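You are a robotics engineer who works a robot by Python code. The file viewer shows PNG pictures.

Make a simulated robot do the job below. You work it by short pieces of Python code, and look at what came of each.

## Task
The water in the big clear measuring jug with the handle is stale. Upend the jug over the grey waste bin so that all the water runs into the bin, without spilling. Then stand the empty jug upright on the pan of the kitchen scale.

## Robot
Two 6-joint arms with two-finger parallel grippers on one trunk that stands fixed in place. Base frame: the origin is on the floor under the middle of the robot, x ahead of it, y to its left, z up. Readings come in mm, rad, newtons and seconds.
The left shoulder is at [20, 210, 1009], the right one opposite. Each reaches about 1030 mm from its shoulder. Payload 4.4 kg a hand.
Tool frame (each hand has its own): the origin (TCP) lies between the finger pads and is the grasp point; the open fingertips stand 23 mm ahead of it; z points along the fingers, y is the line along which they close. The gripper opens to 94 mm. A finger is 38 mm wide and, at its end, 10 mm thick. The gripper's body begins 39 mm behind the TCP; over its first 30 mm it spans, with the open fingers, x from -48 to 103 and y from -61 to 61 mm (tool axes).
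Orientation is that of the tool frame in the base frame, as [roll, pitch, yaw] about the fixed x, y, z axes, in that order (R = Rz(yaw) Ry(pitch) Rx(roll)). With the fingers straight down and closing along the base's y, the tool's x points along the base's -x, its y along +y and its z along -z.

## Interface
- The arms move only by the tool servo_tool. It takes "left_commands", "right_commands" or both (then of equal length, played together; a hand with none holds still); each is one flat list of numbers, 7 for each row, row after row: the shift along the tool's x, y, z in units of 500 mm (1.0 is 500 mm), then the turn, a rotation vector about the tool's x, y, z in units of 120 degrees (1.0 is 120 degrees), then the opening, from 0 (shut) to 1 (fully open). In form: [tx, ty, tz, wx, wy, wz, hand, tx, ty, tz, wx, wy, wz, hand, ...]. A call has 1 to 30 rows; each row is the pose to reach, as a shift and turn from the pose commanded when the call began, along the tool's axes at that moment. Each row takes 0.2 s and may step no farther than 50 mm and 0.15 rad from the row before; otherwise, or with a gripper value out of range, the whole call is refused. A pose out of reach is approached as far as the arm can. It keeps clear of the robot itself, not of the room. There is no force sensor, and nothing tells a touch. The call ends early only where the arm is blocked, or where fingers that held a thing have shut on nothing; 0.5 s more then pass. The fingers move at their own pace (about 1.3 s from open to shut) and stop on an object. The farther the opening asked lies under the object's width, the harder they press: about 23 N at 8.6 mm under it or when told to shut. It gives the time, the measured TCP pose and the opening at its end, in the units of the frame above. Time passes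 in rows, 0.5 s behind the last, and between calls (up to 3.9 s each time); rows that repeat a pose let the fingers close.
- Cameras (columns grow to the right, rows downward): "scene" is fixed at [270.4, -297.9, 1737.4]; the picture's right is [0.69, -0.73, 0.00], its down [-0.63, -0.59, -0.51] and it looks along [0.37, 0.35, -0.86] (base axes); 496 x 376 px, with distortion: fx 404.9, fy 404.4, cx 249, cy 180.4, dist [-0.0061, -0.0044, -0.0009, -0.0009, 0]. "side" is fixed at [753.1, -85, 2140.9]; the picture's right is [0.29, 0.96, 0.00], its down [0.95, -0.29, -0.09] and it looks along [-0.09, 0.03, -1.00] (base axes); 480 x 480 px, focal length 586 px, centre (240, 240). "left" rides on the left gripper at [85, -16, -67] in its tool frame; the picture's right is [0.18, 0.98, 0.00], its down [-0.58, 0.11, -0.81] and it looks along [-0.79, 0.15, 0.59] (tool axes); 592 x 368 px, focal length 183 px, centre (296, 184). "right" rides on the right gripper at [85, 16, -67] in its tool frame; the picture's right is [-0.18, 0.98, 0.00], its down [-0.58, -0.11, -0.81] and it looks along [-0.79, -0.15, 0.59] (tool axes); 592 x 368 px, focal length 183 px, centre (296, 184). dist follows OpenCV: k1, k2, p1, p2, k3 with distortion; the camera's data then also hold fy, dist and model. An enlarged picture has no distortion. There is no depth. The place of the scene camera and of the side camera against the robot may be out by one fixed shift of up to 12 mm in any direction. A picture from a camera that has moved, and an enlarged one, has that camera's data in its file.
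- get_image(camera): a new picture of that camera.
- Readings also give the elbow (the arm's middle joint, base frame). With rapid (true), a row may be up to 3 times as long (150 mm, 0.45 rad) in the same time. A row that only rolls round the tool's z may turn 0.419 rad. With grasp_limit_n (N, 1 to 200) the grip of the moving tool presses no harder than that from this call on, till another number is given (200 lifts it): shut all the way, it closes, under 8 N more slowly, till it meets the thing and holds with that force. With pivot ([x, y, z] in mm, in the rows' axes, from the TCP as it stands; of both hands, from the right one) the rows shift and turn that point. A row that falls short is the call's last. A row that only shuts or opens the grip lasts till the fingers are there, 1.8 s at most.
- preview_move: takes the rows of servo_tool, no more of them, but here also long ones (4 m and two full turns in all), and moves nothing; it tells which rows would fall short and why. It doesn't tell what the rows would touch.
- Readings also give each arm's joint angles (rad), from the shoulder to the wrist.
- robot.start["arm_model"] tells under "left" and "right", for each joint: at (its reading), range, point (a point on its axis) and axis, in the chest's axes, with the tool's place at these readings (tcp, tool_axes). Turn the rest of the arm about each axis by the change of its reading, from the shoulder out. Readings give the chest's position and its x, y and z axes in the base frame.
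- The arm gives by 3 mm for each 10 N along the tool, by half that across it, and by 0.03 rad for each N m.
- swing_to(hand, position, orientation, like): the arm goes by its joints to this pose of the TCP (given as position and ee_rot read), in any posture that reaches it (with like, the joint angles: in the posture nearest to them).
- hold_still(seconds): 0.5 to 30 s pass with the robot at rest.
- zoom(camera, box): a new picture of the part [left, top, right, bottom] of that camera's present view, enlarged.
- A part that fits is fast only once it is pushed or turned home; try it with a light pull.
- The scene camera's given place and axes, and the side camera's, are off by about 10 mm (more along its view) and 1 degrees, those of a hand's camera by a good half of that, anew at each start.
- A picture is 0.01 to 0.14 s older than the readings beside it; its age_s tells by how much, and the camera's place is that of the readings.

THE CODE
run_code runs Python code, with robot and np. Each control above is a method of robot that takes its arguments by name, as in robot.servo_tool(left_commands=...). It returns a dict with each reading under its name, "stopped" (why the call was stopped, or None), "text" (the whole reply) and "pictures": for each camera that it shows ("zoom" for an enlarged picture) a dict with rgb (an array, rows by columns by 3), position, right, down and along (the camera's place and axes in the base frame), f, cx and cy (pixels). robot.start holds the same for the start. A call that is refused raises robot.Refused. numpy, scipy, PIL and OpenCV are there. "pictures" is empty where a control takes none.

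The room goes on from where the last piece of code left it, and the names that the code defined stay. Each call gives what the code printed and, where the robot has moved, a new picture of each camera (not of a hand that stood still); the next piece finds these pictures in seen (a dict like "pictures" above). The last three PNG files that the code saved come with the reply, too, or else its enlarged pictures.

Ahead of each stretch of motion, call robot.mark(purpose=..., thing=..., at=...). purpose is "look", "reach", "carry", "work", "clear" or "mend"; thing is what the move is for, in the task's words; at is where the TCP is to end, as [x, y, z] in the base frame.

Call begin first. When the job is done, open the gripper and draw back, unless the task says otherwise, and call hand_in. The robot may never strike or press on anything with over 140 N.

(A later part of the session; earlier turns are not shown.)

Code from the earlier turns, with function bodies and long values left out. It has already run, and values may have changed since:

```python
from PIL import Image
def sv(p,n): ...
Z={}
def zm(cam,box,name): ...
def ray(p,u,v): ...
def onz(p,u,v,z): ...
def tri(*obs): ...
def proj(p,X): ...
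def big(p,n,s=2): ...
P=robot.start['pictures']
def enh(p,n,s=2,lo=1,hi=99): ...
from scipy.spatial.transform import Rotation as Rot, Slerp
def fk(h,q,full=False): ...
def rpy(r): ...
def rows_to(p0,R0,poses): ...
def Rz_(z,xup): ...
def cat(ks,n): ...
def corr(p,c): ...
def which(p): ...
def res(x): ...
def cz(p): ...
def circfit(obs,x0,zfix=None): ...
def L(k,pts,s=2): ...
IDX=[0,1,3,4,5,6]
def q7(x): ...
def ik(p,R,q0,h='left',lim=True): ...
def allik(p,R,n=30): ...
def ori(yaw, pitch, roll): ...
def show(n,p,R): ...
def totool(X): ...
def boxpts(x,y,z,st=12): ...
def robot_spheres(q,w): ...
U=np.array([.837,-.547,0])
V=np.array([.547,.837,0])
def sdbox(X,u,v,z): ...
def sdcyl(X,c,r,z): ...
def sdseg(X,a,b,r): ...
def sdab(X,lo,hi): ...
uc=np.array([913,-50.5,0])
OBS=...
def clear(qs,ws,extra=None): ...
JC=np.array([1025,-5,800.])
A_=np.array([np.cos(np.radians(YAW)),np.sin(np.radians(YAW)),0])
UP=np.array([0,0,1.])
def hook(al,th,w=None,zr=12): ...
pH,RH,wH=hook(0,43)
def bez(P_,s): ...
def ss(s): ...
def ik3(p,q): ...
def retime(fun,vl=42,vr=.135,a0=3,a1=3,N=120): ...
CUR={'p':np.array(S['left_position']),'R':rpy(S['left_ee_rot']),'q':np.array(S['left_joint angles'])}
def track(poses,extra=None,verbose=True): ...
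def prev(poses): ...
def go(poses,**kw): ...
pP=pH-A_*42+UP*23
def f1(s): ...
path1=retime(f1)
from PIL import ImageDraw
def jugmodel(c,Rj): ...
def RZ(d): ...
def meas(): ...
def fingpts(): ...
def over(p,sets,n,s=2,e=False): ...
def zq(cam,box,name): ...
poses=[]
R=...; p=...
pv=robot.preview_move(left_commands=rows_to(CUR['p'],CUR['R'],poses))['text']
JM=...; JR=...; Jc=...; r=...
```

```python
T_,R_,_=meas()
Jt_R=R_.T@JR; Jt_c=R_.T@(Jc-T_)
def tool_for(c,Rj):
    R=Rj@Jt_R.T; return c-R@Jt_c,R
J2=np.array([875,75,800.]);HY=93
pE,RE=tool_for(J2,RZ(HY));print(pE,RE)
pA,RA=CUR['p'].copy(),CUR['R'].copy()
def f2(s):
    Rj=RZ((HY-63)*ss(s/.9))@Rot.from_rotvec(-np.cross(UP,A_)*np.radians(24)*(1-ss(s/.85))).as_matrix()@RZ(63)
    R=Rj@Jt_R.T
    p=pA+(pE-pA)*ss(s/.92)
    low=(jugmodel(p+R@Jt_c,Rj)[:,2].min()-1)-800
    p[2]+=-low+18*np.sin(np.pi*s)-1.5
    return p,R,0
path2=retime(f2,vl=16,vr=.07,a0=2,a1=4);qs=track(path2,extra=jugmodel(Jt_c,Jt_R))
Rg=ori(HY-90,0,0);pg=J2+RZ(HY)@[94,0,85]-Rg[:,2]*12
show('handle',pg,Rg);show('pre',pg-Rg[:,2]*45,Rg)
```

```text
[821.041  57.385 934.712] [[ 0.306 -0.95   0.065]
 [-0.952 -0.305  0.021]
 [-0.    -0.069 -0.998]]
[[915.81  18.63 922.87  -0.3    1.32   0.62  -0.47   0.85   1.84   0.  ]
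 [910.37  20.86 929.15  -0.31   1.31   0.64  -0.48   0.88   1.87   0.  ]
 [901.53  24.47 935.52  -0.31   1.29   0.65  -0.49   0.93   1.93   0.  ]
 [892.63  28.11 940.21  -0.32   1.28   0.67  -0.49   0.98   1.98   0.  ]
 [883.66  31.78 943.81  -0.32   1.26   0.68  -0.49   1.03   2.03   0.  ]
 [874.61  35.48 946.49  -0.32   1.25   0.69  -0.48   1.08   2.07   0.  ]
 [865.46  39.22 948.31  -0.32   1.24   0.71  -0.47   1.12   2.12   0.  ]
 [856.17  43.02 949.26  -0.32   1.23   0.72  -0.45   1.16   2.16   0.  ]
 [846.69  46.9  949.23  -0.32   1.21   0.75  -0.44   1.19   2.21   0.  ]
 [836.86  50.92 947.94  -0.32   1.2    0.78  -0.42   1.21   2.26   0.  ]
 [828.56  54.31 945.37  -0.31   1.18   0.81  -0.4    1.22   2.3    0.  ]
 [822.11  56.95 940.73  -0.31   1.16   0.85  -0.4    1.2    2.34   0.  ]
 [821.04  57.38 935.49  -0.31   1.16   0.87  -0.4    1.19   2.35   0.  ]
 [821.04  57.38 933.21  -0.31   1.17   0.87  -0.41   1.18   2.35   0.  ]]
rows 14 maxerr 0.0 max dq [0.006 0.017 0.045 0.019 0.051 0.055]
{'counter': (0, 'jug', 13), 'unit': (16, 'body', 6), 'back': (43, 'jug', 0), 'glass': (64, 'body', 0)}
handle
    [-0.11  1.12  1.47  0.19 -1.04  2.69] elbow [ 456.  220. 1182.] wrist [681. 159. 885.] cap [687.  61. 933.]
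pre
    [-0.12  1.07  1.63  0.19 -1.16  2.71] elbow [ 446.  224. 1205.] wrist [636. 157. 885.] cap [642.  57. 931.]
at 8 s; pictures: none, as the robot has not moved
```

```python
pv=robot.preview_move(left_commands=rows_to(CUR['p'],CUR['R'],path2))['text'];print(pv)
if 'every row' in pv:
    robot.mark(purpose='carry',thing='big clear measuring jug (bring its handle within reach)',at=[float(x) for x in path2[-1][0]])
    r=go(path2)
    JM=jugmodel(J2,RZ(HY))
    over(zq('left',[100,0,480,236],'u'),[JM,fingpts()],'u.png')
    over(zq('side',[265,270,385,390],'v'),[JM,fingpts()],'v.png')
    over(zq('scene',[240,75,360,166],'w'),[JM,fingpts()],'w.png')
```

```text
every row is in reach
t 10.9 stopped None pos [820.7, 56.7, 934.5] err [-0.3 -0.7  1.3] rot err [ 0.002 -0.    -0.001] w 6.8 q [-0.307, 1.162, 0.0, 0.876, -0.407, 1.183, 2.346]
at 11 s; pictures: scene, left, side, u.png, v.png, w.png
```

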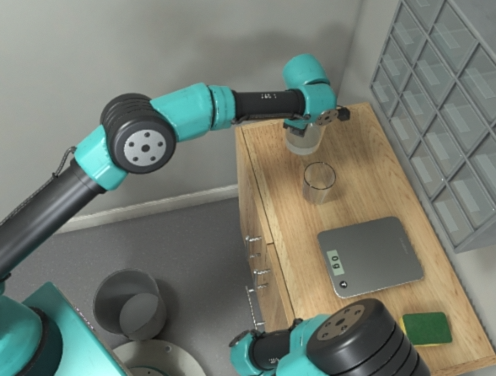

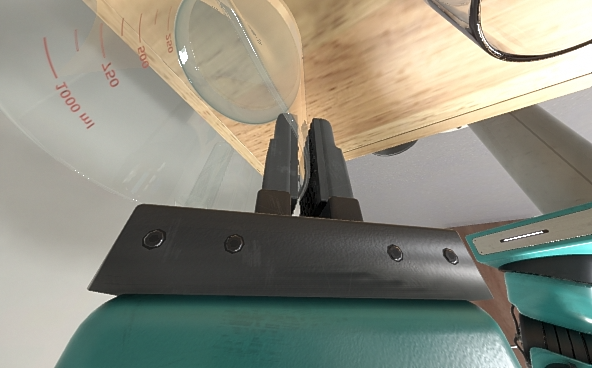

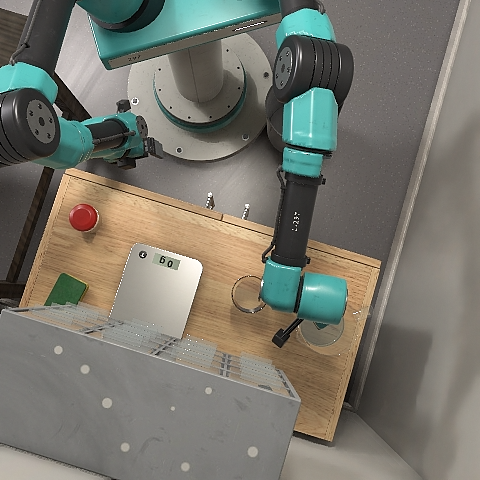

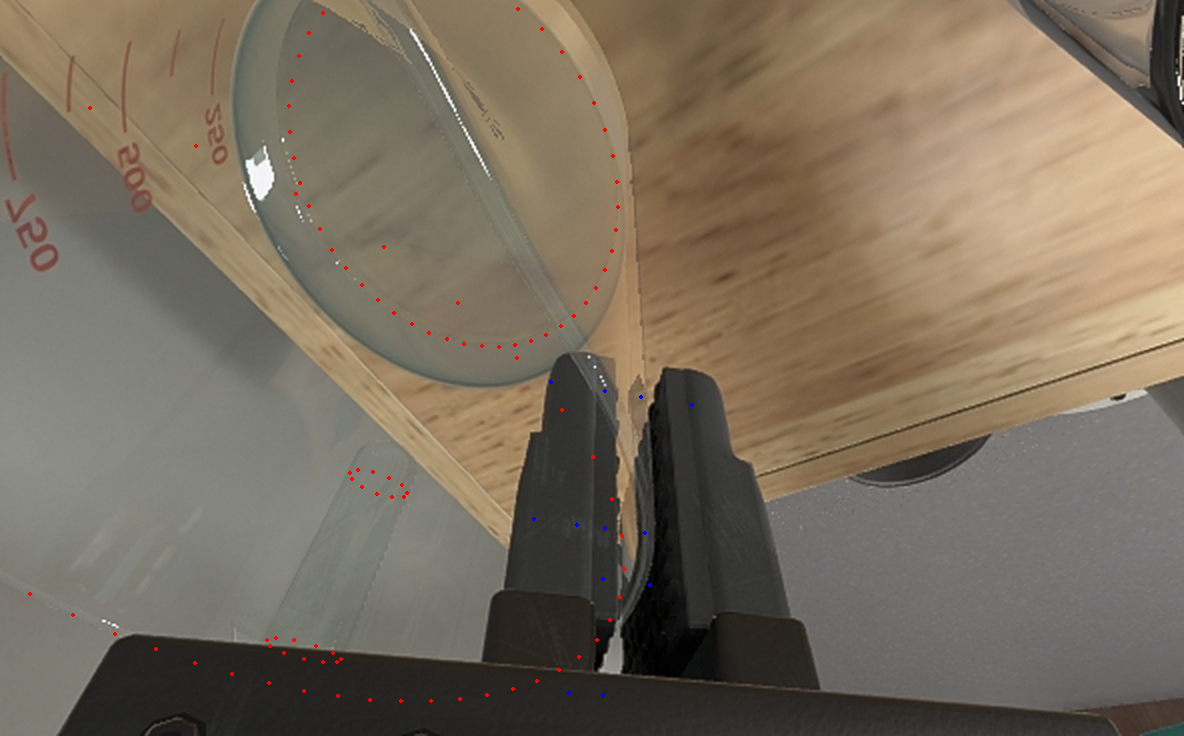

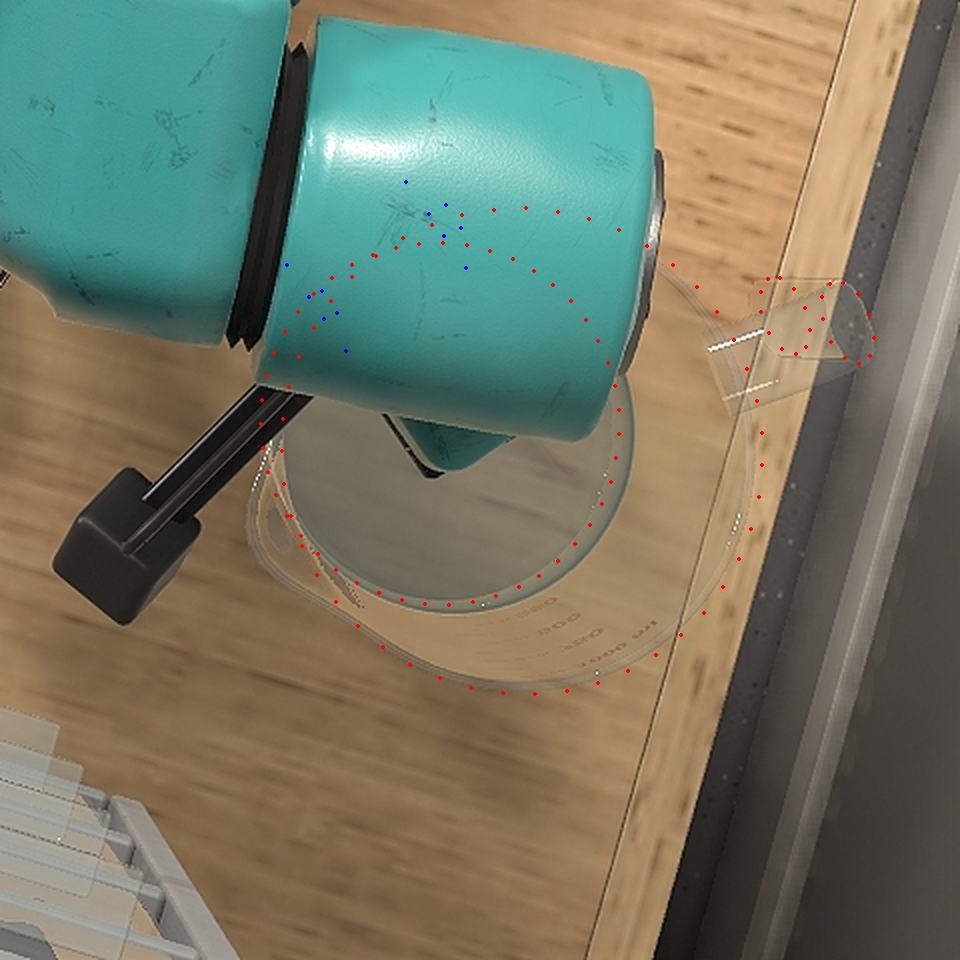

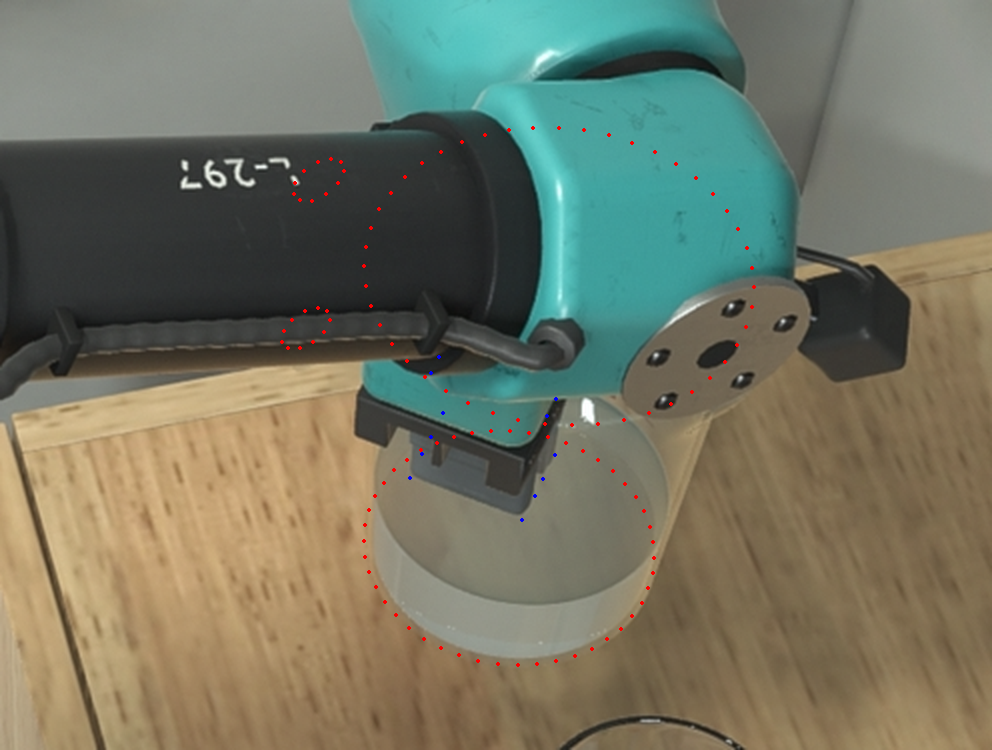

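```python
pA,RA=CUR['p'].copy(),CUR['R'].copy()
pPre=pg-Rg[:,2]*48
qA,_=ik(pA-RA[:,2]*50,RA,CUR['q']);qB,e_=ik(pPre,Rg,q7([-0.12,1.07,1.63,0.19,-1.16,2.71]));print(qA,_,qB,e_)
W=32/94
pL=pA-RA[:,2]*50
def f3(s):
    p=bez([pL,pL+[-25,5,35],pPre+[-70,-5,35],pPre],s)
    q=qA+(qB-qA)*s; q[4]=qA[4]+(qB[4]-qA[4])*ss(s/.85)
    q=ik3(p,q); return p,fk('left',q)[1],W
rel=[(pA,RA,W),(pA-RA[:,2]*10,RA,W),(pA-RA[:,2]*30,RA,W),(pL,RA,W)]
path3=retime(f3,vl=40,vr=.142,a0=1,a1=2)
OBS['jugo']=lambda X:np.minimum(sdcyl(X,J2[:2],61,(800,945)),sdseg(X,J2+RZ(HY)@[90,0,40],J2+RZ(HY)@[90,0,130],12))
qs=track(path3)
```

```text
[-0.329  1.126  0.     0.829 -0.391  1.268  2.333] 2.9365645352622133e-13 [-0.126  1.066  0.     1.643  0.191 -1.163  2.713] 1.017727130139743e-12
[[814.59  57.38 986.73  -0.33   1.08   0.92  -0.39   1.17   2.35   0.  ]
 [807.18  62.44 990.4   -0.31   0.98   1.1   -0.36   0.96   2.38   0.  ]
 [800.41  69.43 989.6   -0.29   0.92   1.23  -0.31   0.78   2.41   0.  ]
 [794.31  77.49 986.09  -0.27   0.87   1.33  -0.25   0.61   2.44   0.  ]
 [788.88  86.24 980.69  -0.25   0.84   1.42  -0.19   0.45   2.46   0.  ]
 [784.17  95.49 973.81  -0.22   0.81   1.5   -0.13   0.3    2.48   0.  ]
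 [780.25 105.12 965.69  -0.2    0.8    1.56  -0.06   0.14   2.51   0.  ]
 [777.28 115.03 956.46  -0.19   0.79   1.62   0.    -0.01   2.53   0.  ]
 [775.53 125.1  946.21  -0.17   0.8    1.67   0.06  -0.17   2.56   0.  ]
 [775.37 135.12 935.08  -0.16   0.81   1.71   0.12  -0.33   2.58   0.  ]
 [777.31 144.73 923.32  -0.15   0.84   1.74   0.16  -0.51   2.61   0.  ]
 [781.97 153.29 911.43  -0.14   0.89   1.74   0.19  -0.69   2.64   0.  ]
 [789.68 159.99 900.35  -0.14   0.94   1.73   0.19  -0.86   2.67   0.  ]
 [799.79 164.1  891.25  -0.13   1.01   1.69   0.19  -1.03   2.69   0.  ]
 [807.04 165.44 886.65  -0.13   1.05   1.66   0.19  -1.13   2.71   0.  ]
 [810.16 165.73 885.    -0.13   1.07   1.64   0.19  -1.16   2.71   0.  ]]
rows 16 maxerr 0.0 max dq [0.023 0.092 0.174 0.064 0.211 0.033]
{'counter': (20, 'body', 15), 'pulls': (119, 'j6', 15), 'unit': (13, 'body', 0), 'glass': (87, 'fing', 0), 'jugo': (12, 'fing', 15)}
at 11 s; pictures: none, as the robot has not moved
```

```python
for u,v in [(125,625),(200,530),(52,565)]:
    X=onz(cz('v'),u/2,v/2,1025);print(X.round(),X@U,X@V)
print('unit front',uc@U,'left',uc@V)
print('pull',tri((cz('g'),688/2,345/2),(cz('e'),203/2,502/2)))
X=tri((cz('g'),688/2,345/2),(cz('e'),203/2,502/2))[0];print(X@U,X@V)
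```

```text
[ 880.  -38. 1025.] 756.9101438682462 449.8256582582191
[ 864.  -14. 1025.] 730.7142551403599 460.4853785339872
[ 862.  -50. 1025.] 748.5075855819402 429.49819557230217
unit front 791.8045 left 457.14250000000004
pull (array([ 885.8,  -61.1, 1123.6]), [0.0, 0.0])
774.8362999999999 433.3919
at 11 s; pictures: none, as the robot has not moved
```

```python
pv=robot.preview_move(left_commands=rows_to(CUR['p'],CUR['R'],rel+path3))['text'];print(pv)
if 'every row' in pv:
    robot.mark(purpose='clear',thing='big clear measuring jug (let go of the rim)',at=[float(x) for x in pL])
    r=go(rel)
    if r['stopped'] is None and r['left_gripper_width']>25:
        robot.mark(purpose='reach',thing='handle of the big clear measuring jug',at=[float(x) for x in pg])
        r=go(path3)
    over(zq('left',[170,0,550,236],'u'),[JM,fingpts()],'u.png',e=True)
    over(zq('side',[275,260,395,380],'v'),[JM,fingpts()],'v.png',e=True)
    over(zq('scene',[225,65,350,160],'w'),[JM,fingpts()],'w.png',e=True)
```

```text
every row is in reach
t 12.6 stopped None pos [818.4, 56.3, 982.9] err [ 0.6 -0.  -0.2] rot err [ 0.002 -0.    -0.001] w 31.7 q [-0.328, 1.127, 0.0, 0.829, -0.393, 1.269, 2.33]
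t 16.2 stopped None pos [809.3, 166.1, 885.6] err [-0.9  0.4  0.6] rot err [ 0.001 -0.001  0.006] w 31.7 q [-0.127, 1.065, 0.0, 1.642, 0.197, -1.164, 2.709]
at 16 s; pictures: scene, left, side, u.png, v.png, w.png
```

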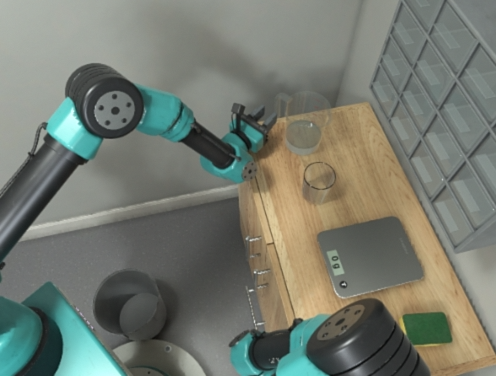

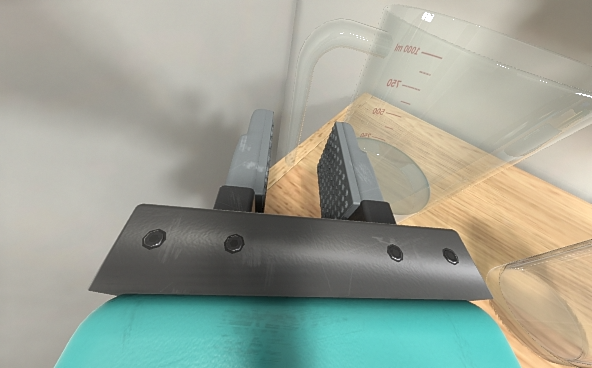

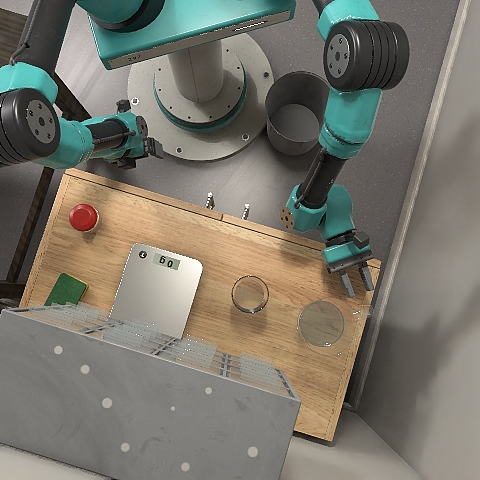

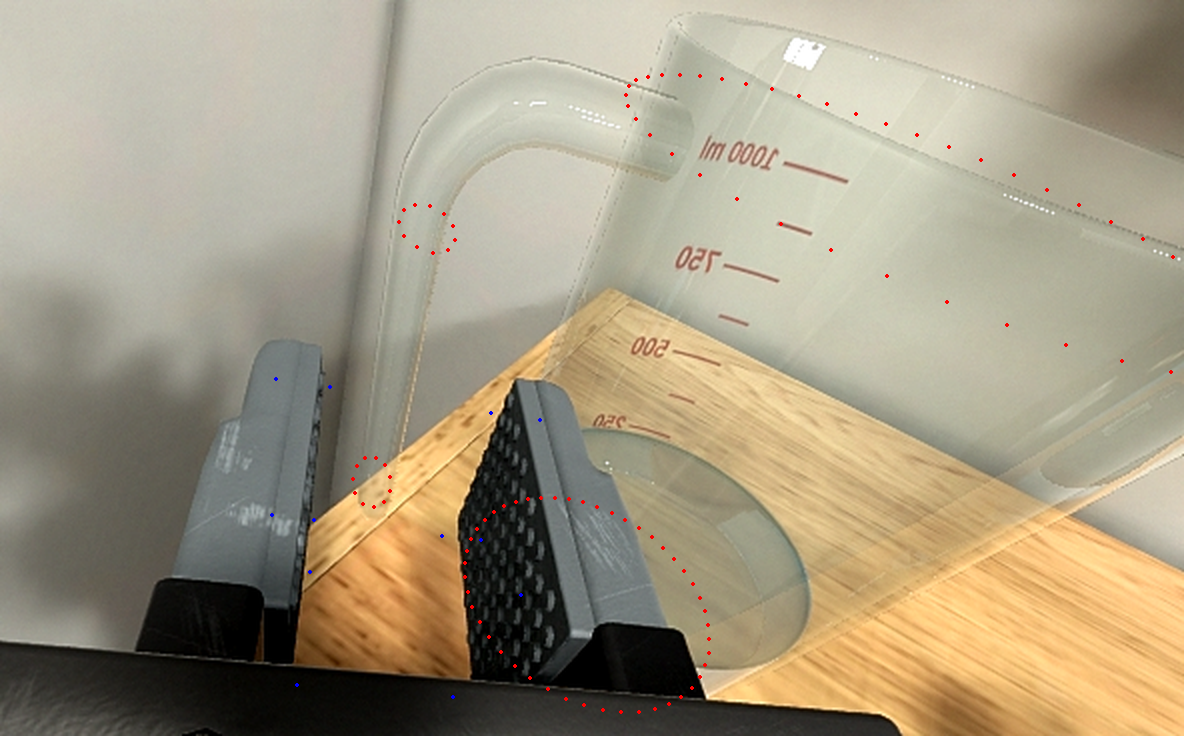

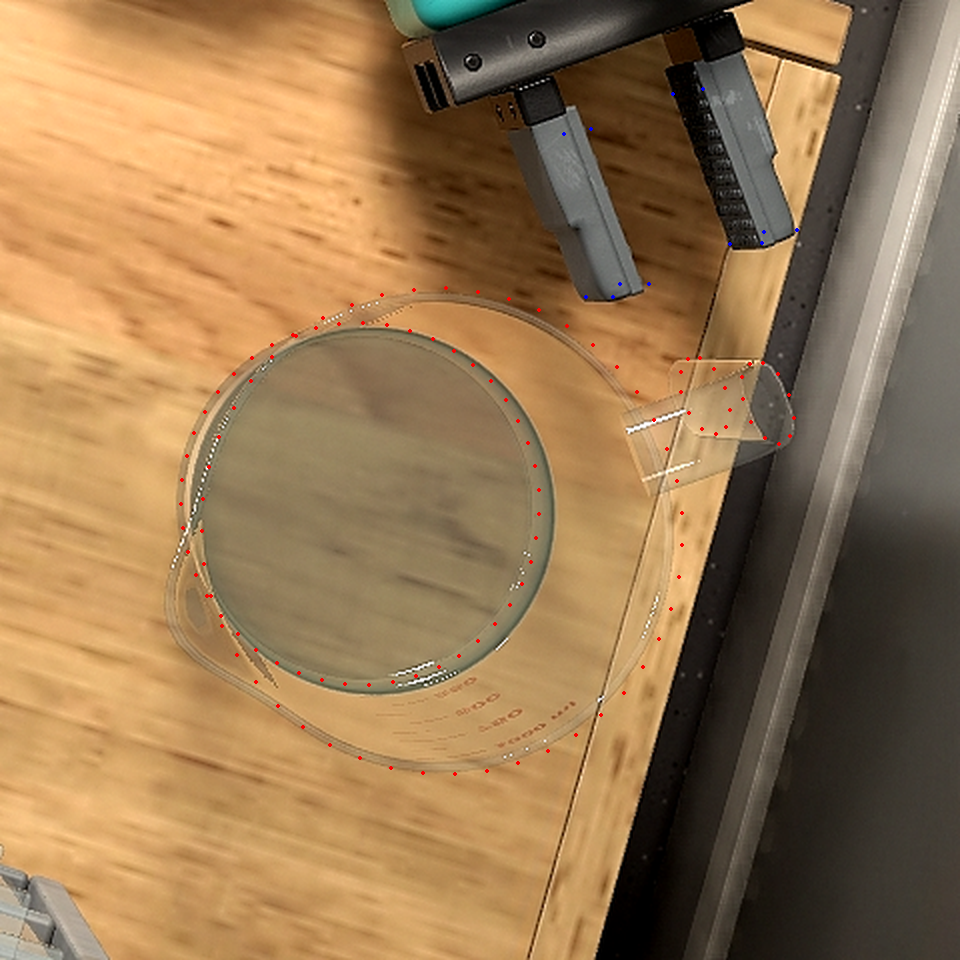

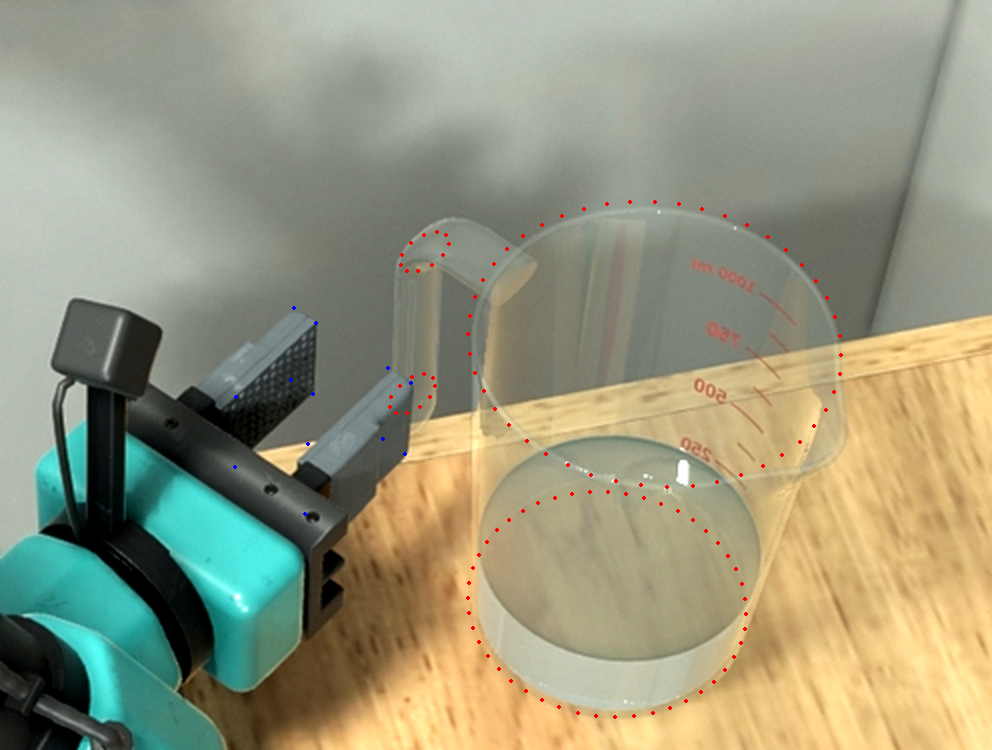

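```python
T_,R_,_=meas()
tt=lambda X:(R_.T@(np.array(X)-T_)).round(1)
print('rail corner',tt(tri(*L('v',[(453,104)]),*L('w',[(347,515)]))[0]))
print('tip corners',tt(tri(*L('v',[(643,291)]),*L('w',[(392,369)]))[0]),tt(tri(*L('v',[(762,248)]),*L('w',[(317,322)]))[0]))
rim=L('v',[(440,292),(676,520),(450,771),(590,352),(620,682),(330,743),(250,370)])+L('w',[(472,340),(650,204),(780,250),(550,455),(650,489),(540,232)])
c,e_=circfit(rim,[875,75,60,945]);print(c,e_,tt([c[0],c[1],c[3]]))
print('spout',tri(*L('v',[(170,635)]),*L('w',[(832,462)])))
print('handle outer',[tt(onz(cz('v'),u/2,v/2,918)) for u,v in [(791,400),(762,361),(786,444)]],'inner',[tt(onz(cz('v'),u/2,v/2,918)) for u,v in [(749,410)]])
print('handle bottom',[tt(onz(cz('v'),u/2,v/2,836)) for u,v in [(669,385),(680,361),(700,437)]])
```

```text
rail corner [ 25.4  48.2 -38.9]
tip corners [18.6 17.4 23.9] [ 17.9 -16.   24.2]
[874.1  73.3  60.1 945.4] 0.9 [59.8 96.4 59.3]
spout (array([880.8,   3.3, 937.3]), [1.3, 1.3])
handle outer [array([32.4, -5.6, 62.4]), array([32.4, -2.1, 50.5]), array([32.4, -0.3, 72.6])] inner [array([32.4,  5.6, 61.2])]
handle bottom [array([-49.6,   7.3,  55.6]), array([-49.6,   2.1,  50.5]), array([-49.6,   4.3,  71.8])]
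at 16 s; pictures: none, as the robot has not moved
```

```python
pg=T_+R_@[0,-0.5,59]; pg[2]=885
Rg=ori(3.7,0,0);pA=CUR['p'].copy()
poses=[(pA+(pg-pA)*s,Rg,W) for s in(.18,.52,.84,1)]+[(pg,Rg,0)]
robot.mark(purpose='reach',thing='handle of the big clear measuring jug',at=[float(x) for x in pg])
r=go(poses)
J2=np.array([874.3,73.6,800]);HY=93.5;JM=jugmodel(J2,RZ(HY))
over(zq('left',[170,0,550,236],'u'),[fingpts()],'u.png',e=True);Z['u_grip']=Z['u']
over(zq('side',[275,260,395,380],'v'),[JM,fingpts()],'v.png',e=True)
over(zq('scene',[225,65,350,160],'w'),[JM,fingpts()],'w.png',e=True)
```

```text
t 18.1 stopped None pos [868.8, 170.9, 886.2] err [0.6 0.8 1.2] rot err [-0.016 -0.001  0.002] w 10.1 q [-0.112, 1.133, 0.0, 1.422, 0.202, -1.016, 2.697]
at 18 s; pictures: scene, left, side, u.png, v.png, w.png
```

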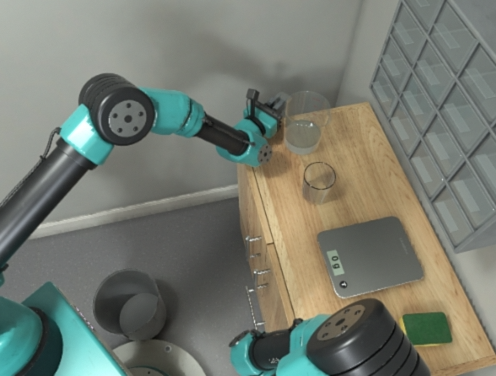

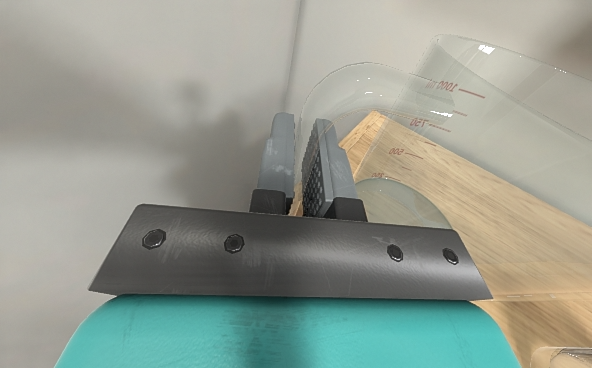

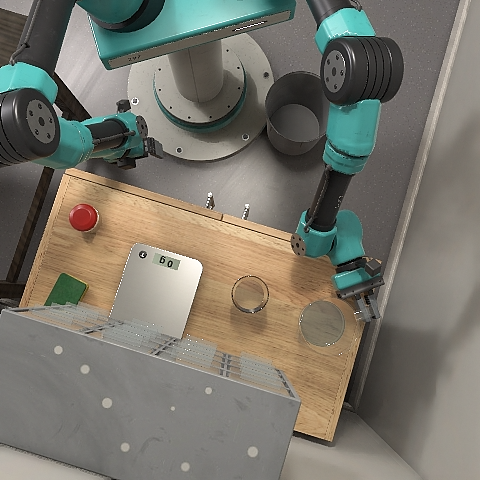

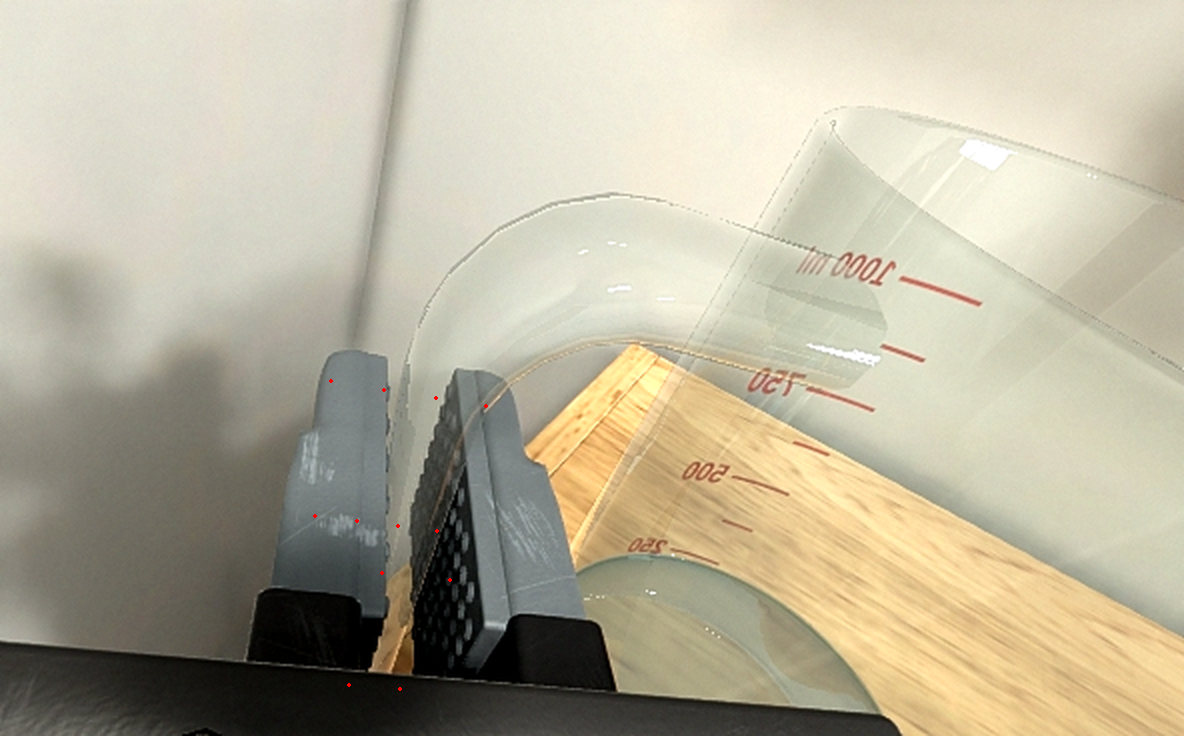

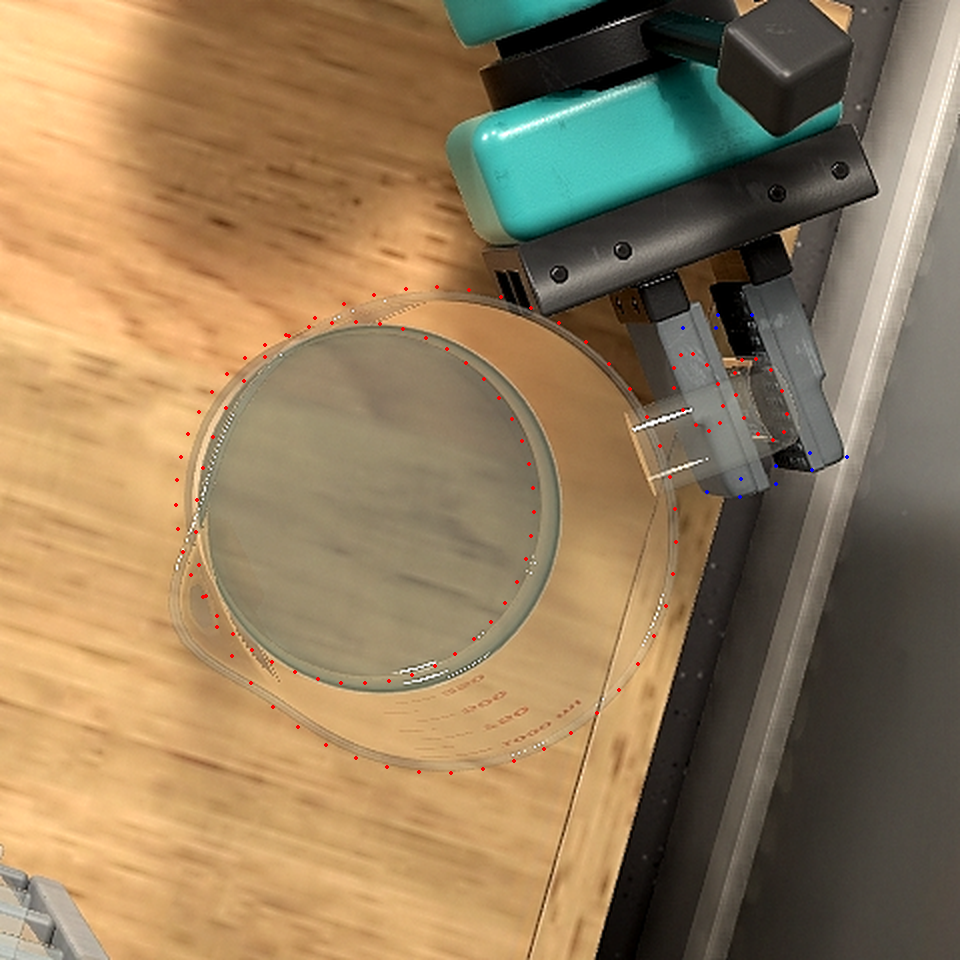

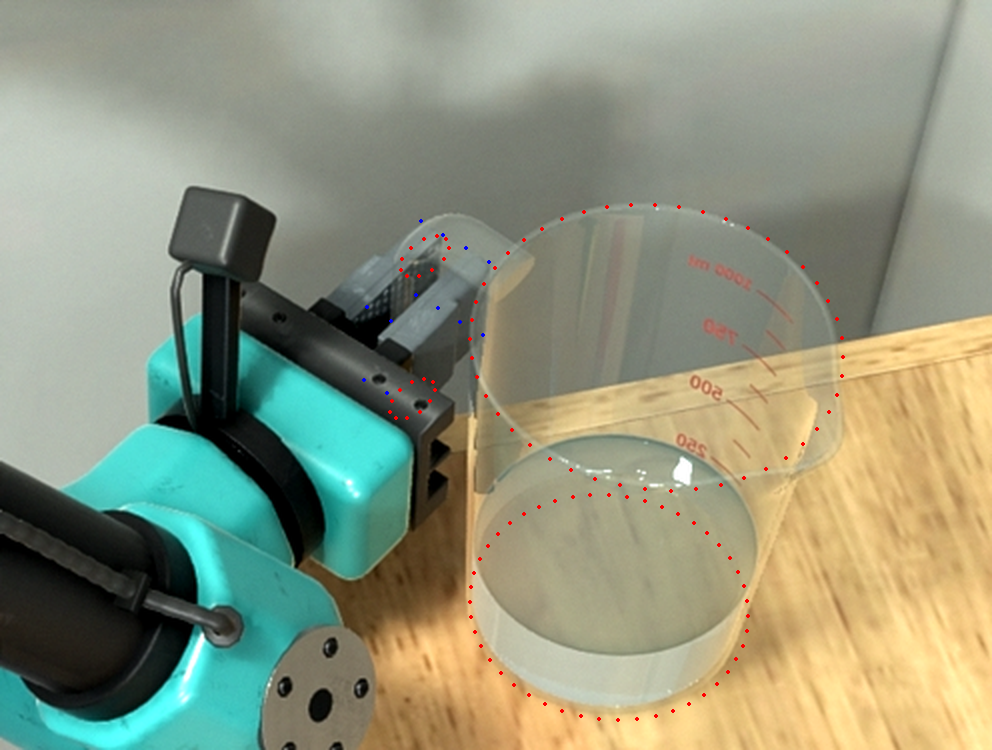

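```python
OBS.pop('jugo',None)
T_,R_,_=meas()
Jt_c=np.array([-86,95,1.]);Jt_R=np.stack([[0,-1,0],np.cross([1,0,0],[0,-1,0]),[1,0,0]],1).astype(float)
LIP=np.array([54,166,1.]);JX=np.vstack([jugmodel(Jt_c,Jt_R),LIP])
BIN=np.array([231,291,266.]);PY=-10
RIGHT=ori(PY,0,0)[:,1]
def pourpose(a):
    R=ori(PY,0,a)
    lip=BIN+RIGHT*np.interp(a,[0,70,100,125,180],[-15,-20,-15,0,40])+UP*np.interp(a,[0,25,50,70,90,125,180],[195,165,115,70,55,60,105])
    return lip-R@LIP,R,0
pUp=pg+[-12,3,42]
lift=[(pg+(pUp-pg)*np.array([s*s,s*s,s]),Rg,0) for s in (.12,.42,.78,1)]
pB=pourpose(0)[0]
def f4(s):
    return bez([pUp,pUp+[-200,50,25],[330,390,1010],[290,450,700],pB],s),ori(3.7+(PY-3.7)*ss(s),0,0),0
path4=retime(f4,vl=45,a0=3,a1=3)
pour=[pourpose(a) for a in range(10,181,10)]
qs=track(lift+path4+pour,extra=JX)
print(clear(qs[6:5+len(path4)],[10]*40,JX))
prev(lift+path4[:26]);prev(lift+path4[1::3]+pour[1::2])
```

```text
[[868.   170.1  890.04  -0.11   1.13   1.43   0.21  -1.01   2.68   0.  ]
 [866.05 170.58 902.64  -0.12   1.1    1.44   0.21  -1.01   2.67   0.  ]
 [860.87 171.88 917.76  -0.13   1.07   1.47   0.22  -1.     2.67   0.  ]
 [856.17 173.05 927.    -0.13   1.05   1.49   0.23  -1.     2.66   0.  ]
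 [848.14 175.11 928.01  -0.13   1.03   1.52   0.22  -1.02   2.67   0.  ]
 [828.71 180.47 930.5   -0.13   1.     1.6    0.21  -1.06   2.68   0.  ]
 [798.11 189.84 934.31  -0.12   0.95   1.72   0.2   -1.13   2.7    0.  ]
 [756.51 204.03 938.82  -0.11   0.89   1.86   0.17  -1.21   2.73   0.  ]
 [715.25 219.48 942.01  -0.09   0.84   2.     0.14  -1.29   2.75   0.  ]
 [674.28 235.95 943.38  -0.06   0.79   2.13   0.1   -1.37   2.77   0.  ]
 [633.66 253.29 942.48  -0.03   0.75   2.26   0.05  -1.45   2.78   0.  ]
 [593.52 271.36 938.79   0.02   0.72   2.37  -0.01  -1.53   2.79   0.  ]
 [554.09 289.98 931.76   0.09   0.71   2.48  -0.09  -1.62   2.79   0.  ]
 [515.74 308.95 920.84   0.17   0.72   2.57  -0.18  -1.71   2.77   4.16]
 [478.96 327.98 905.52   0.27   0.76   2.57  -0.29  -1.76   2.74  33.67]
 [444.38 346.7  885.43   0.44   0.81   2.57  -0.52  -1.81   2.67  55.16]
 [412.68 364.67 860.5    0.66   0.86   2.57  -0.86  -1.79   2.58  63.73]
 [384.41 381.47 831.04   0.84   0.91   2.57  -1.09  -1.77   2.49  59.71]
 [359.89 396.77 797.67   0.97   0.97   2.57  -1.22  -1.74   2.43  46.97]
 [339.11 410.4  761.16   1.07   1.03   2.57  -1.28  -1.71   2.37  28.23]
 [321.83 422.32 722.31   1.14   1.08   2.57  -1.29  -1.68   2.31   5.32]
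 [307.65 432.61 681.77   1.21   1.15   2.5   -1.35  -1.64   2.31   0.  ]
 [296.1  441.42 640.06   1.27   1.22   2.4   -1.41  -1.6    2.33   0.  ]
 [286.73 448.88 597.53   1.32   1.3    2.29  -1.45  -1.57   2.35   0.  ]
 [279.12 455.17 554.47   1.36   1.37   2.18  -1.49  -1.54   2.39   0.  ]
 [272.88 460.41 511.05   1.38   1.45   2.05  -1.52  -1.53   2.43   0.  ]
 [267.65 464.74 467.4    1.41   1.53   1.92  -1.55  -1.52   2.48   0.  ]
 [264.27 467.39 435.45   1.42   1.6    1.82  -1.57  -1.51   2.52   0.  ]
 [262.26 468.86 415.3    1.43   1.64   1.75  -1.58  -1.51   2.55   0.  ]
 [261.45 469.42 407.     1.43   1.65   1.73  -1.58  -1.51   2.56   0.  ]
 [262.76 476.88 424.65   1.43   1.61   1.77  -1.58  -1.51   2.38   0.  ]
 [263.16 479.16 443.03   1.43   1.57   1.83  -1.58  -1.51   2.19   0.  ]
 [262.64 476.22 457.23   1.43   1.55   1.88  -1.57  -1.51   1.99   0.  ]
 [261.23 468.17 466.34   1.43   1.53   1.92  -1.57  -1.51   1.79   0.  ]
 [258.95 455.28 473.45   1.43   1.53   1.96  -1.57  -1.51   1.58   0.  ]
 [255.9  437.96 475.26   1.43   1.54   1.99  -1.57  -1.51   1.36   0.  ]
 [252.16 416.76 473.52   1.43   1.57   2.02  -1.57  -1.51   1.13   0.  ]
 [247.44 389.99 482.6    1.43   1.58   2.08  -1.56  -1.51   0.89   0.  ]
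 [242.29 360.77 487.     1.43   1.61   2.12  -1.56  -1.51   0.64   0.  ]
 [236.85 329.93 495.28   1.43   1.64   2.18  -1.56  -1.51   0.38   0.  ]
 [230.53 294.1  498.32   1.44   1.69   2.22  -1.55  -1.51   0.12   0.  ]
 [224.24 258.44 496.05   1.45   1.75   2.23  -1.55  -1.5   -0.14   0.  ]
 [218.04 223.25 491.96   1.46   1.82   2.23  -1.55  -1.49  -0.38   0.  ]
 [212.07 189.38 486.34   1.47   1.89   2.22  -1.56  -1.48  -0.62   0.  ]
 [206.58 158.28 476.22   1.49   1.96   2.19  -1.57  -1.47  -0.83   0.  ]
 [201.71 130.68 462.16   1.52   2.03   2.14  -1.58  -1.44  -1.03   0.  ]
 [197.57 107.18 444.82   1.54   2.06   2.11  -1.58  -1.39  -1.2   10.57]
 [194.24  88.3  425.     1.54   2.06   2.09  -1.56  -1.33  -1.36  30.31]]
rows 48 maxerr 63.73 max dq [0.222 0.082 0.148 0.339 0.089 0.263]
{'counter': (5, 'jug', 0), 'pulls': (128, 'jug', 10), 'unit': (107, 'jug', 3), 'wall': (104, 'elb', 19), 'glass': (67, 'jug', 6), 'bin': (39, 'jug', 33), 'col': (-3, 'fore', 46), 'trunk': (29, 'fore', 42)}
{'counter': (45, 'jug', 0), 'pulls': (128, 'jug', 5), 'unit': (115, 'jug', 0), 'wall': (104, 'elb', 14), 'glass': (67, 'jug', 1), 'bin': (53, 'jug', 24), 'trunk': (100, 'j6', 15)}
left hand would fall short: row 14, 15, 16, 17, 18, 19, 20, 21, 22, 23, 24, 25, 26, 27, 28, 29, 30 (row 14: joint 3 at its end (1 is at the shoulder); short by 10.0 mm and 0.0 rad; another posture of the arm reaches the last pose)
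left hand would fall short: row 8, 9, 10, 11, 12, 13, 22 (row 8: joint 3 at its end (1 is at the shoulder); short by 49.0 mm and 0.017 rad; no clear posture reaches the last pose from here; it does with the tool turned by [0.035, 0.175, -0.192] rad about the base axes)
at 18 s; pictures: scene, side
```

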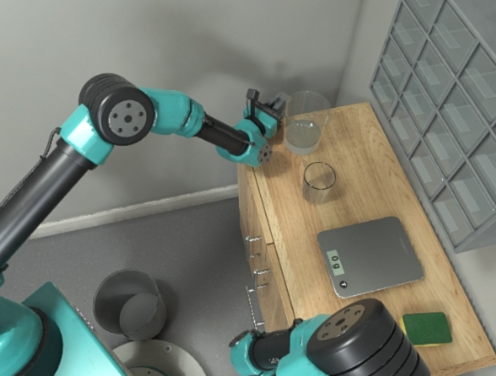

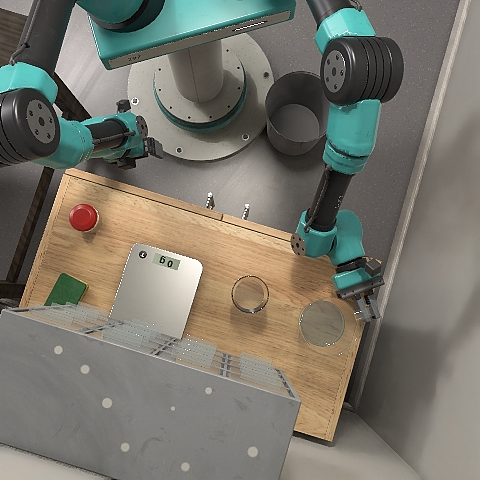

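```python
for PY in(-35,-45,-55):
    RIGHT=ori(PY,0,0)[:,1];pB=pourpose(0)[0]
    def f4(s):
        return bez([pUp,pUp+[-200,100,20],[480,400,930],[400,420,620],pB],s),ori(3.7+(PY-3.7)*ss((s-.1)/.9),0,0),0
    path4=retime(f4,vl=45,a0=3,a1=3)
    pour=[pourpose(a) for a in range(10,181,10)]
    print(PY);qs=track(path4+pour,extra=JX,verbose=PY==-45);print(np.min(qs,0)[IDX],np.max(qs,0)[IDX])
```

```text
-35
rows 41 maxerr 0.0 max dq [0.126 0.099 0.141 0.182 0.081 0.255]
{'counter': (38, 'jug', 5), 'pulls': (138, 'jug', 6), 'unit': (110, 'jug', 0), 'wall': (97, 'elb', 14), 'glass': (74, 'jug', 1), 'bin': (39, 'jug', 26), 'col': (15, 'body', 40), 'trunk': (53, 'fore', 37)}
[-0.127  0.788  1.422 -2.306 -1.634 -0.863] [ 2.029  1.966  2.456  0.221 -0.733  2.803]
-45
[[848.74 176.79 927.72  -0.13   1.03   1.52   0.22  -1.02   2.67   0.  ]
 [830.75 185.99 929.3   -0.12   1.     1.6    0.21  -1.06   2.69   0.  ]
 [802.31 200.95 931.12  -0.1    0.96   1.71   0.18  -1.12   2.71   0.  ]
 [763.56 222.03 931.78  -0.08   0.9    1.84   0.14  -1.2    2.74   0.  ]
 [725.13 243.55 929.65  -0.04   0.85   1.98   0.09  -1.28   2.77   0.  ]
 [687.17 265.24 923.92   0.01   0.82   2.1    0.    -1.35   2.79   0.  ]
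 [649.99 286.71 913.85   0.08   0.79   2.21  -0.11  -1.43   2.81   0.  ]
 [614.11 307.46 898.85   0.17   0.78   2.31  -0.25  -1.5    2.8    0.  ]
 [580.11 326.95 878.67   0.28   0.79   2.38  -0.42  -1.55   2.78   0.  ]
 [548.59 344.68 853.47   0.4    0.82   2.43  -0.61  -1.58   2.74   0.  ]
 [519.92 360.32 823.85   0.53   0.86   2.44  -0.8   -1.58   2.69   0.  ]
 [494.26 373.74 790.61   0.66   0.91   2.43  -0.99  -1.55   2.65   0.  ]
 [471.5  385.   754.56   0.77   0.97   2.39  -1.16  -1.51   2.62   0.  ]
 [451.39 394.27 716.42   0.87   1.03   2.33  -1.32  -1.46   2.62   0.  ]
 [433.65 401.75 676.74   0.95   1.11   2.25  -1.45  -1.41   2.63   0.  ]
 [417.97 407.65 635.94   1.02   1.18   2.16  -1.57  -1.37   2.65   0.  ]
 [404.06 412.18 594.32   1.07   1.26   2.06  -1.67  -1.33   2.68   0.  ]
 [391.69 415.5  552.11   1.12   1.35   1.95  -1.76  -1.31   2.72   0.  ]
 [380.61 417.77 509.48   1.16   1.43   1.83  -1.84  -1.3    2.76   0.  ]
 [370.62 419.12 466.53   1.19   1.52   1.7   -1.91  -1.3    2.81   0.  ]
 [363.91 419.59 435.05   1.21   1.59   1.6   -1.95  -1.31   2.84   0.  ]
 [359.89 419.69 415.18   1.23   1.63   1.54  -1.98  -1.32   2.86   0.  ]
 [358.28 419.69 407.     1.23   1.65   1.51  -1.98  -1.32   2.87   0.  ]
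 [363.63 425.05 424.65   1.22   1.61   1.55  -1.97  -1.32   2.69   0.  ]
 [365.27 426.68 443.03   1.21   1.57   1.61  -1.96  -1.31   2.5    0.  ]
 [363.16 424.57 457.23   1.21   1.54   1.66  -1.95  -1.3    2.31   0.  ]
 [357.38 418.8  466.34   1.22   1.52   1.71  -1.95  -1.29   2.11   0.  ]
 [348.13 409.54 473.45   1.23   1.51   1.76  -1.95  -1.28   1.9    0.  ]
 [335.69 397.1  475.26   1.24   1.51   1.8   -1.95  -1.26   1.68   0.  ]
 [320.46 381.88 473.52   1.26   1.52   1.84  -1.96  -1.24   1.46   0.  ]
 [301.24 362.66 482.6    1.29   1.51   1.91  -1.96  -1.21   1.22   0.  ]
 [280.26 341.68 487.     1.32   1.52   1.97  -1.97  -1.17   0.98   0.  ]
 [258.12 319.53 495.28   1.36   1.53   2.04  -1.98  -1.13   0.74   0.  ]
 [232.39 293.81 498.32   1.42   1.55   2.1   -1.99  -1.07   0.5    0.  ]
 [206.79 268.21 496.05   1.48   1.59   2.13  -2.02  -1.01   0.27   0.  ]
 [181.52 242.94 491.96   1.56   1.64   2.14  -2.07  -0.94   0.05   0.  ]
 [157.2  218.62 486.34   1.65   1.69   2.14  -2.13  -0.87  -0.14   0.  ]
 [134.87 196.29 476.22   1.75   1.74   2.12  -2.21  -0.8   -0.3    0.  ]
 [115.05 176.47 462.16   1.86   1.79   2.07  -2.33  -0.74  -0.42   0.  ]
 [ 98.19 159.6  444.82   1.95   1.85   2.    -2.47  -0.71  -0.51   0.  ]
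 [ 84.63 146.04 425.     2.03   1.9    1.92  -2.59  -0.71  -0.59   0.  ]]
rows 41 maxerr 0.0 max dq [0.129 0.098 0.139 0.197 0.08  0.244]
{'counter': (38, 'jug', 5), 'pulls': (137, 'jug', 6), 'unit': (110, 'jug', 0), 'wall': (96, 'elb', 15), 'glass': (74, 'jug', 1), 'bin': (39, 'jug', 26), 'col': (41, 'body', 40), 'trunk': (72, 'fore', 37)}
[-0.127  0.784  1.422 -2.594 -1.582 -0.595] [ 2.03   1.899  2.442  0.221 -0.711  2.874]
-55
rows 41 maxerr 0.0 max dq [0.132 0.098 0.138 0.213 0.08  0.233]
{'counter': (38, 'jug', 6), 'pulls': (137, 'jug', 6), 'unit': (110, 'jug', 0), 'wall': (96, 'elb', 15), 'glass': (74, 'jug', 1), 'bin': (39, 'jug', 26), 'col': (69, 'fing', 40), 'trunk': (94, 'body', 35)}
[-0.127  0.78   1.422 -2.821 -1.546 -0.378] [ 1.984  1.836  2.427  0.221 -0.738  2.968]
at 18 s; pictures: none, as the robot has not moved
```

```python
PY=-48;RIGHT=ori(PY,0,0)[:,1];pB=pourpose(0)[0]
robot.mark(purpose='carry',thing='big clear measuring jug (to the grey waste bin)',at=[float(x) for x in pB])
r=go(lift)
def jugnow():
    T,R,_=meas();return JX@R.T+T
def look(half=60):
    X=jugnow();c=X.mean(0)
    over(zq('left',[170,0,550,236],'u'),[fingpts()],'u.png',e=True)
    for cam,n,(Wd,Hd) in(('side','v',(480,480)),('scene','w',(496,376))):
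        u,v=proj(cz(P[cam]),c)[0];hh=half*Hd/Wd
        u=np.clip(u,half,Wd-half);v=np.clip(v,hh,Hd-hh)
        over(zq(cam,[int(u-half),int(v-hh),int(u+half),int(v+hh)],n),[X,fingpts()],n+'.png',e=True)
look()
```

```text
t 19.4 stopped None pos [855.5, 172.9, 927.7] err [-0.7 -0.2  0.7] rot err [ 0.004 -0.003  0.001] w 9.6 q [-0.131, 1.047, 0.0, 1.492, 0.223, -1.007, 2.662]
at 19 s; pictures: scene, left, side, u.png, v.png, w.png
```

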